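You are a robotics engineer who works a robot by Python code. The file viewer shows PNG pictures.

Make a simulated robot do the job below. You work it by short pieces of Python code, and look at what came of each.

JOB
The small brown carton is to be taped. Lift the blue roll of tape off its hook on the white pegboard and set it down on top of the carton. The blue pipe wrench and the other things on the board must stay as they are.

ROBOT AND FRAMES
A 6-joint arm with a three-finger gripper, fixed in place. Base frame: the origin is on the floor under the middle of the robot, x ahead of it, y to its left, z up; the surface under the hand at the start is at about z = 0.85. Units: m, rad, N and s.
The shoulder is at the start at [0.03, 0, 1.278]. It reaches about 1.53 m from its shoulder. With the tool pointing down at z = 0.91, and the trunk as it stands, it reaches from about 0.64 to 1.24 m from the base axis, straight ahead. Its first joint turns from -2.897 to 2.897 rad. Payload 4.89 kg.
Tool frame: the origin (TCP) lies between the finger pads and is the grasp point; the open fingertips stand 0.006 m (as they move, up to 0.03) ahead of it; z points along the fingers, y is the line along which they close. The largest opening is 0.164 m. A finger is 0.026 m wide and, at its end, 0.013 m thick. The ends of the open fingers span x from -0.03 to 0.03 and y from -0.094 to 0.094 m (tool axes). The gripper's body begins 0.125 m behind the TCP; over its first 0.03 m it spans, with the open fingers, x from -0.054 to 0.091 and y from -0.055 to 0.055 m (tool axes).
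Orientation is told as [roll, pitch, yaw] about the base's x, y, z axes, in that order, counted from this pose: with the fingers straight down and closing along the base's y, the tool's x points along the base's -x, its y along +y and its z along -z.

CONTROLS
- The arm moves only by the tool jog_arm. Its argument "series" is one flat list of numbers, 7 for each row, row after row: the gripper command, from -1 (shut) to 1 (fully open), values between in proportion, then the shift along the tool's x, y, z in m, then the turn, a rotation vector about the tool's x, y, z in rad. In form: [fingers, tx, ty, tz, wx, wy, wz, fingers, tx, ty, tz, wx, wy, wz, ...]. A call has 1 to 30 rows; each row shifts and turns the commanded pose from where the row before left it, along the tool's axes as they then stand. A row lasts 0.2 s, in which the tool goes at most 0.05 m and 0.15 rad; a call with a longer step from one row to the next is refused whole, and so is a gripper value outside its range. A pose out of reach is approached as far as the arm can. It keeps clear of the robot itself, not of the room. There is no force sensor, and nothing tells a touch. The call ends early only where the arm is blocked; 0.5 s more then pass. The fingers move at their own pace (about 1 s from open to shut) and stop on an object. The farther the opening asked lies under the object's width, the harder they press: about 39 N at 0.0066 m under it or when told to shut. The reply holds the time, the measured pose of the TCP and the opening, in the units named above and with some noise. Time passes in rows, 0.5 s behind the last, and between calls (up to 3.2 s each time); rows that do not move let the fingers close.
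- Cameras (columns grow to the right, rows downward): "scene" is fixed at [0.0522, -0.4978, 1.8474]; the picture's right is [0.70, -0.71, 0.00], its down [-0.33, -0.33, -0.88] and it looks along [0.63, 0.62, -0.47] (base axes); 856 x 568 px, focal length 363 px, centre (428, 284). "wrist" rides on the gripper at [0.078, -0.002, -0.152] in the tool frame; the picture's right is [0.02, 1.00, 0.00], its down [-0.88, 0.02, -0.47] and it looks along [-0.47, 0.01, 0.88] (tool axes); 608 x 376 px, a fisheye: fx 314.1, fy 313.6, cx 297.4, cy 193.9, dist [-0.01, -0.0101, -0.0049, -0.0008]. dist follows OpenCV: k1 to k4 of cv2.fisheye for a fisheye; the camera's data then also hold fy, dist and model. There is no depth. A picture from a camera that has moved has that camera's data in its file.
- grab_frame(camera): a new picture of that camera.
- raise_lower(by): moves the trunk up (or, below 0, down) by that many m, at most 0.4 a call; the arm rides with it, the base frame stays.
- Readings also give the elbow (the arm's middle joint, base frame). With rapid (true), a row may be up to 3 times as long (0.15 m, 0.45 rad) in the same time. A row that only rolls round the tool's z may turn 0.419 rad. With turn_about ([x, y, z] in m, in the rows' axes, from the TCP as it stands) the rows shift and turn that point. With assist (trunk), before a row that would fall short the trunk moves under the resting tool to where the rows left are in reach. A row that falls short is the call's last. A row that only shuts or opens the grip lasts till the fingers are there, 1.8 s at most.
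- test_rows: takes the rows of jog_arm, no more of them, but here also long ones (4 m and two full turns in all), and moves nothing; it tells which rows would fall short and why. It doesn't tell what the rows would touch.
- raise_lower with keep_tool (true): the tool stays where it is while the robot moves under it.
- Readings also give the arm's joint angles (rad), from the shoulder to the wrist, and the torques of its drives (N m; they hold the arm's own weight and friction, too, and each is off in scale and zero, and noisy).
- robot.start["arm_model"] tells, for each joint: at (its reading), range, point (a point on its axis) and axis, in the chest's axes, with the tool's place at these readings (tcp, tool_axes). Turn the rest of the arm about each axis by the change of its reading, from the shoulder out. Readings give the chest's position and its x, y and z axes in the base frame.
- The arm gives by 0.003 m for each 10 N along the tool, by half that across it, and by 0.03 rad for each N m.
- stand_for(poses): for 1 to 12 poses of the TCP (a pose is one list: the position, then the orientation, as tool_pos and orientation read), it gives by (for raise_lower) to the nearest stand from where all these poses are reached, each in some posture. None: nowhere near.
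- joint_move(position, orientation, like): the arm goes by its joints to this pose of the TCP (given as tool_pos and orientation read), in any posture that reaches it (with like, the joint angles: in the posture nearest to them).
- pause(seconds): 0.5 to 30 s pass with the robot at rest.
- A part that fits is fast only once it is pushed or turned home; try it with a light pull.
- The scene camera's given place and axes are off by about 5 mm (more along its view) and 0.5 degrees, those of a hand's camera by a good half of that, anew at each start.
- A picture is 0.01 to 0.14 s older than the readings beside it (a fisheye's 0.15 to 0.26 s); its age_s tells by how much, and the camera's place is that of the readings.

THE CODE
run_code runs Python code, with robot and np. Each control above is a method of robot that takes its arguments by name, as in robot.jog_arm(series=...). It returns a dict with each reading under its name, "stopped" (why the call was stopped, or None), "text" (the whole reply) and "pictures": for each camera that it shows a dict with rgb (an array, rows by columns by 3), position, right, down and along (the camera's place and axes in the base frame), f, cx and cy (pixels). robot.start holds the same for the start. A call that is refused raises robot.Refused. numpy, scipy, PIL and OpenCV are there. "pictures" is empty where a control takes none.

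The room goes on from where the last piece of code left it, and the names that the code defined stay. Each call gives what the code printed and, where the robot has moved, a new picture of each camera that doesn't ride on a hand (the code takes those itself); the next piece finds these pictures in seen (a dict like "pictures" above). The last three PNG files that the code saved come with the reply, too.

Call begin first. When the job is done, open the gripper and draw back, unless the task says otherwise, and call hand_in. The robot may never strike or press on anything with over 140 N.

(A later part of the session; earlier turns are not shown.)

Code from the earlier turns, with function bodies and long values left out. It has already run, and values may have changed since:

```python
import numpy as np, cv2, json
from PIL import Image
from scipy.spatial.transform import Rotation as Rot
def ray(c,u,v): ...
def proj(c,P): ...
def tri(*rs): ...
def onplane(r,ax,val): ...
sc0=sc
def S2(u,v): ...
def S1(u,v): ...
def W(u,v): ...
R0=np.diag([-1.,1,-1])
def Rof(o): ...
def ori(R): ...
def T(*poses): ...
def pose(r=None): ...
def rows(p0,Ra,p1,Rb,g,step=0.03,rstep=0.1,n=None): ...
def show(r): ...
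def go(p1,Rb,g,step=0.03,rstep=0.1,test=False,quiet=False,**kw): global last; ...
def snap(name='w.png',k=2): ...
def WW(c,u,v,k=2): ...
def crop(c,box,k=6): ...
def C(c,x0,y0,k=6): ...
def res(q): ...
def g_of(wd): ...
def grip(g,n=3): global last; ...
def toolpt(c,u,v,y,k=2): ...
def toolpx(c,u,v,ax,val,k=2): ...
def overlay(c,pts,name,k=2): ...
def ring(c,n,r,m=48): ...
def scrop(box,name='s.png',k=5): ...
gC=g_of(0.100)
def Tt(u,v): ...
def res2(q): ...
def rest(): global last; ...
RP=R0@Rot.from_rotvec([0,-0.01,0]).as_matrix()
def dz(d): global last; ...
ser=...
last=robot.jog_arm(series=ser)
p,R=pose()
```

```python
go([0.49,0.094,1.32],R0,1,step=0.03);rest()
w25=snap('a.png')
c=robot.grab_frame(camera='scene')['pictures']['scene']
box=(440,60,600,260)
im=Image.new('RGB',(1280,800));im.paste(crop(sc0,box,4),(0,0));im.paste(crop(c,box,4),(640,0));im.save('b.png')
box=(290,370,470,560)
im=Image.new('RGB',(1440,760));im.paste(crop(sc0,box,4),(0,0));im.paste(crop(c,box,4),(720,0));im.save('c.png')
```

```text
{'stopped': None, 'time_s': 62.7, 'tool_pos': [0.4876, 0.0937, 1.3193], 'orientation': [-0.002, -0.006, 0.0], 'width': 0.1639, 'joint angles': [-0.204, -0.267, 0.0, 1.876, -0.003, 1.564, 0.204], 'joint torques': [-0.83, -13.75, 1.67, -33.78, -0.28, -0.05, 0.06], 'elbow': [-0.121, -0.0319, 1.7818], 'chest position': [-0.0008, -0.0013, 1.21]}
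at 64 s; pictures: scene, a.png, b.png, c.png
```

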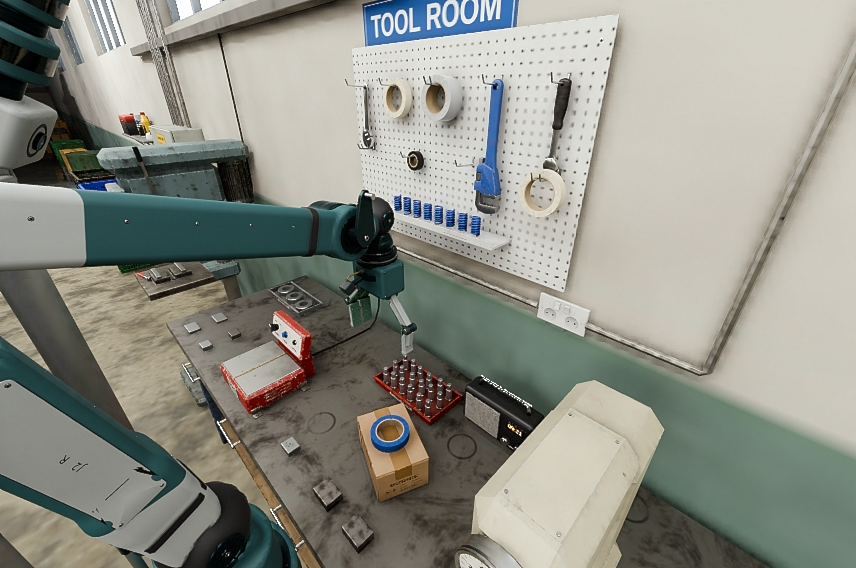

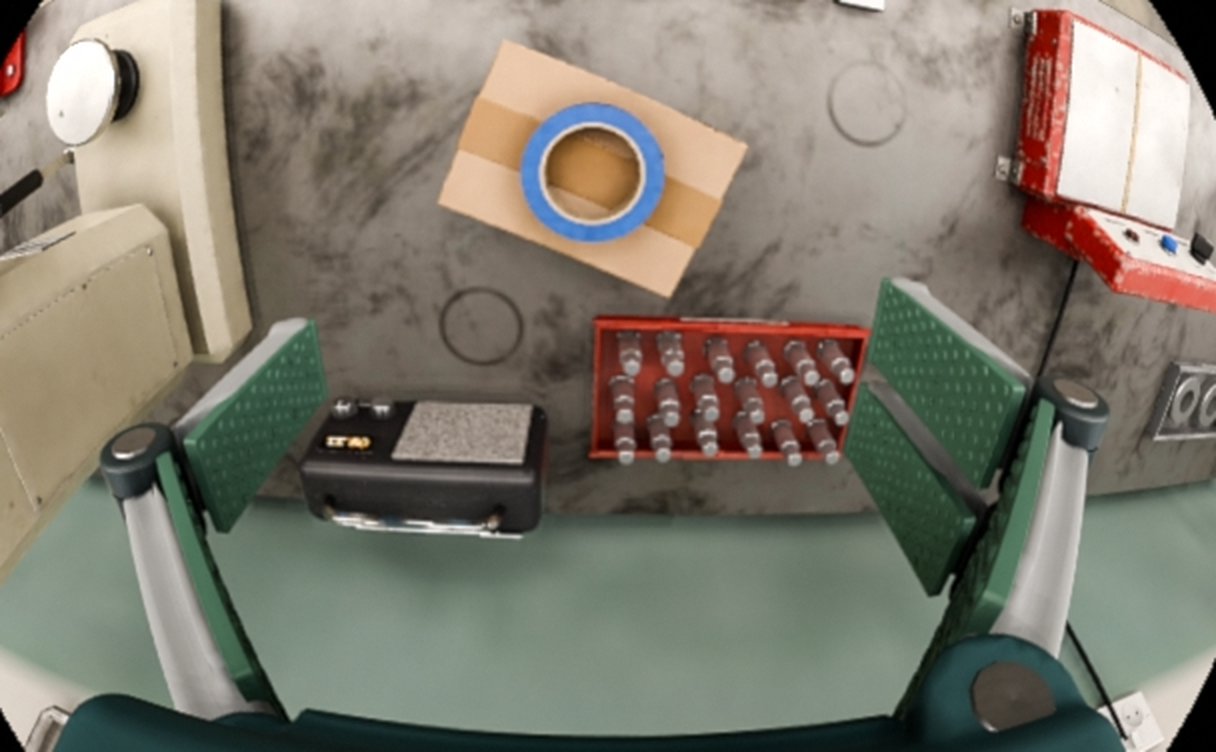

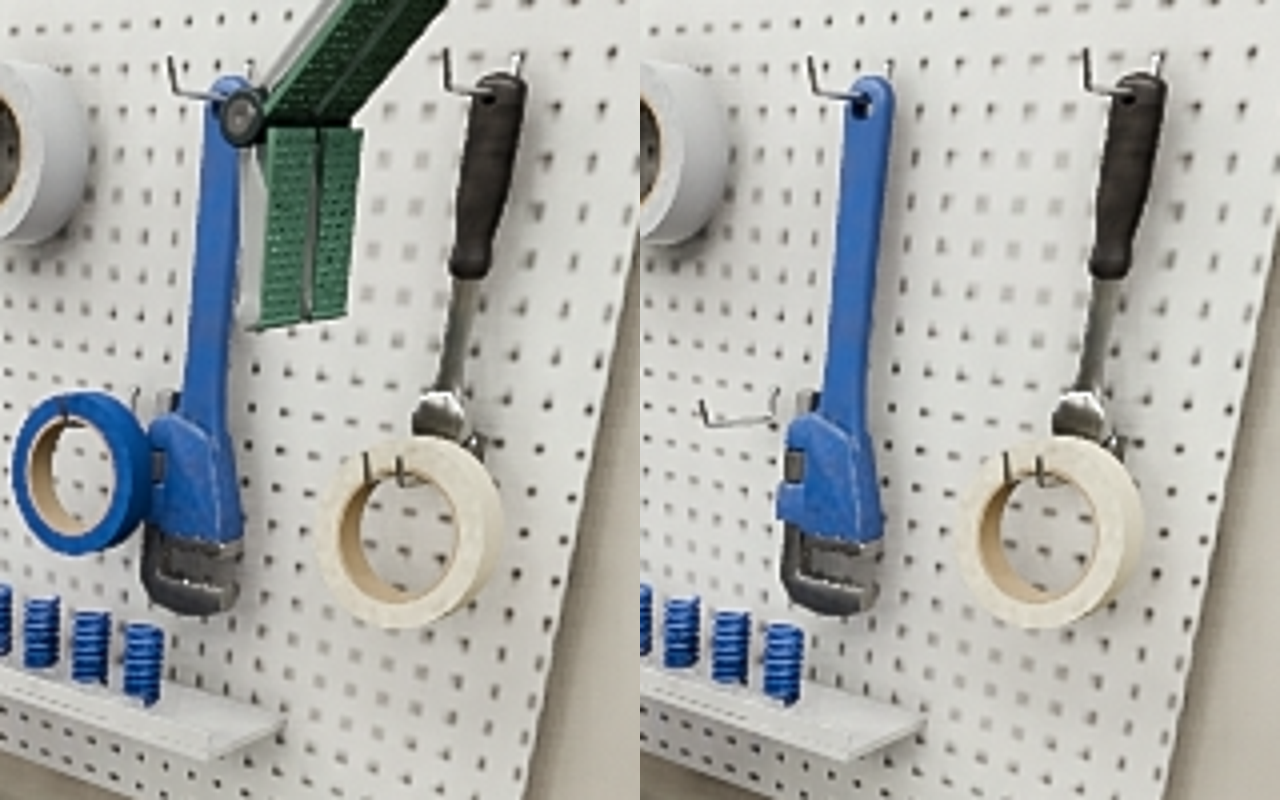

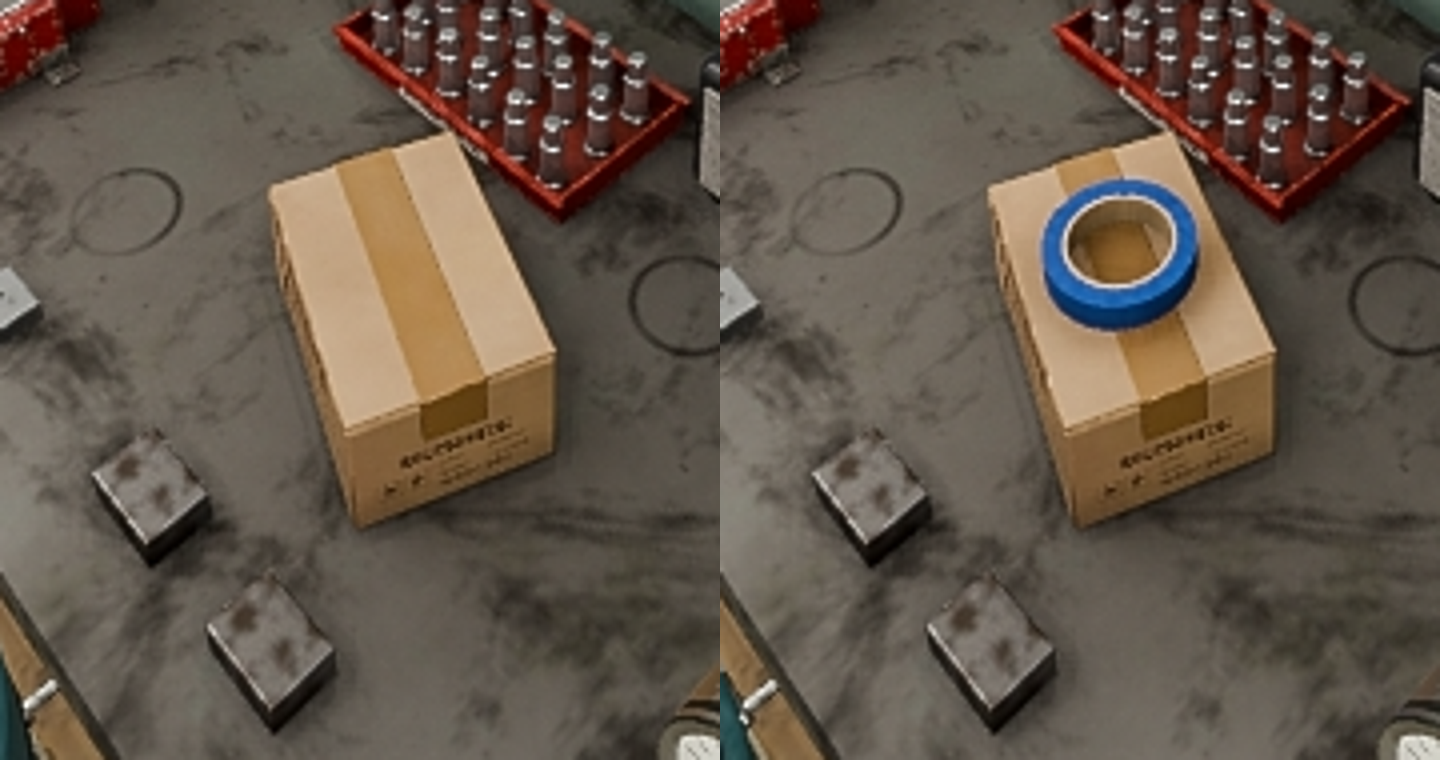

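Request:
hand_in()

```text
Handed in.
```

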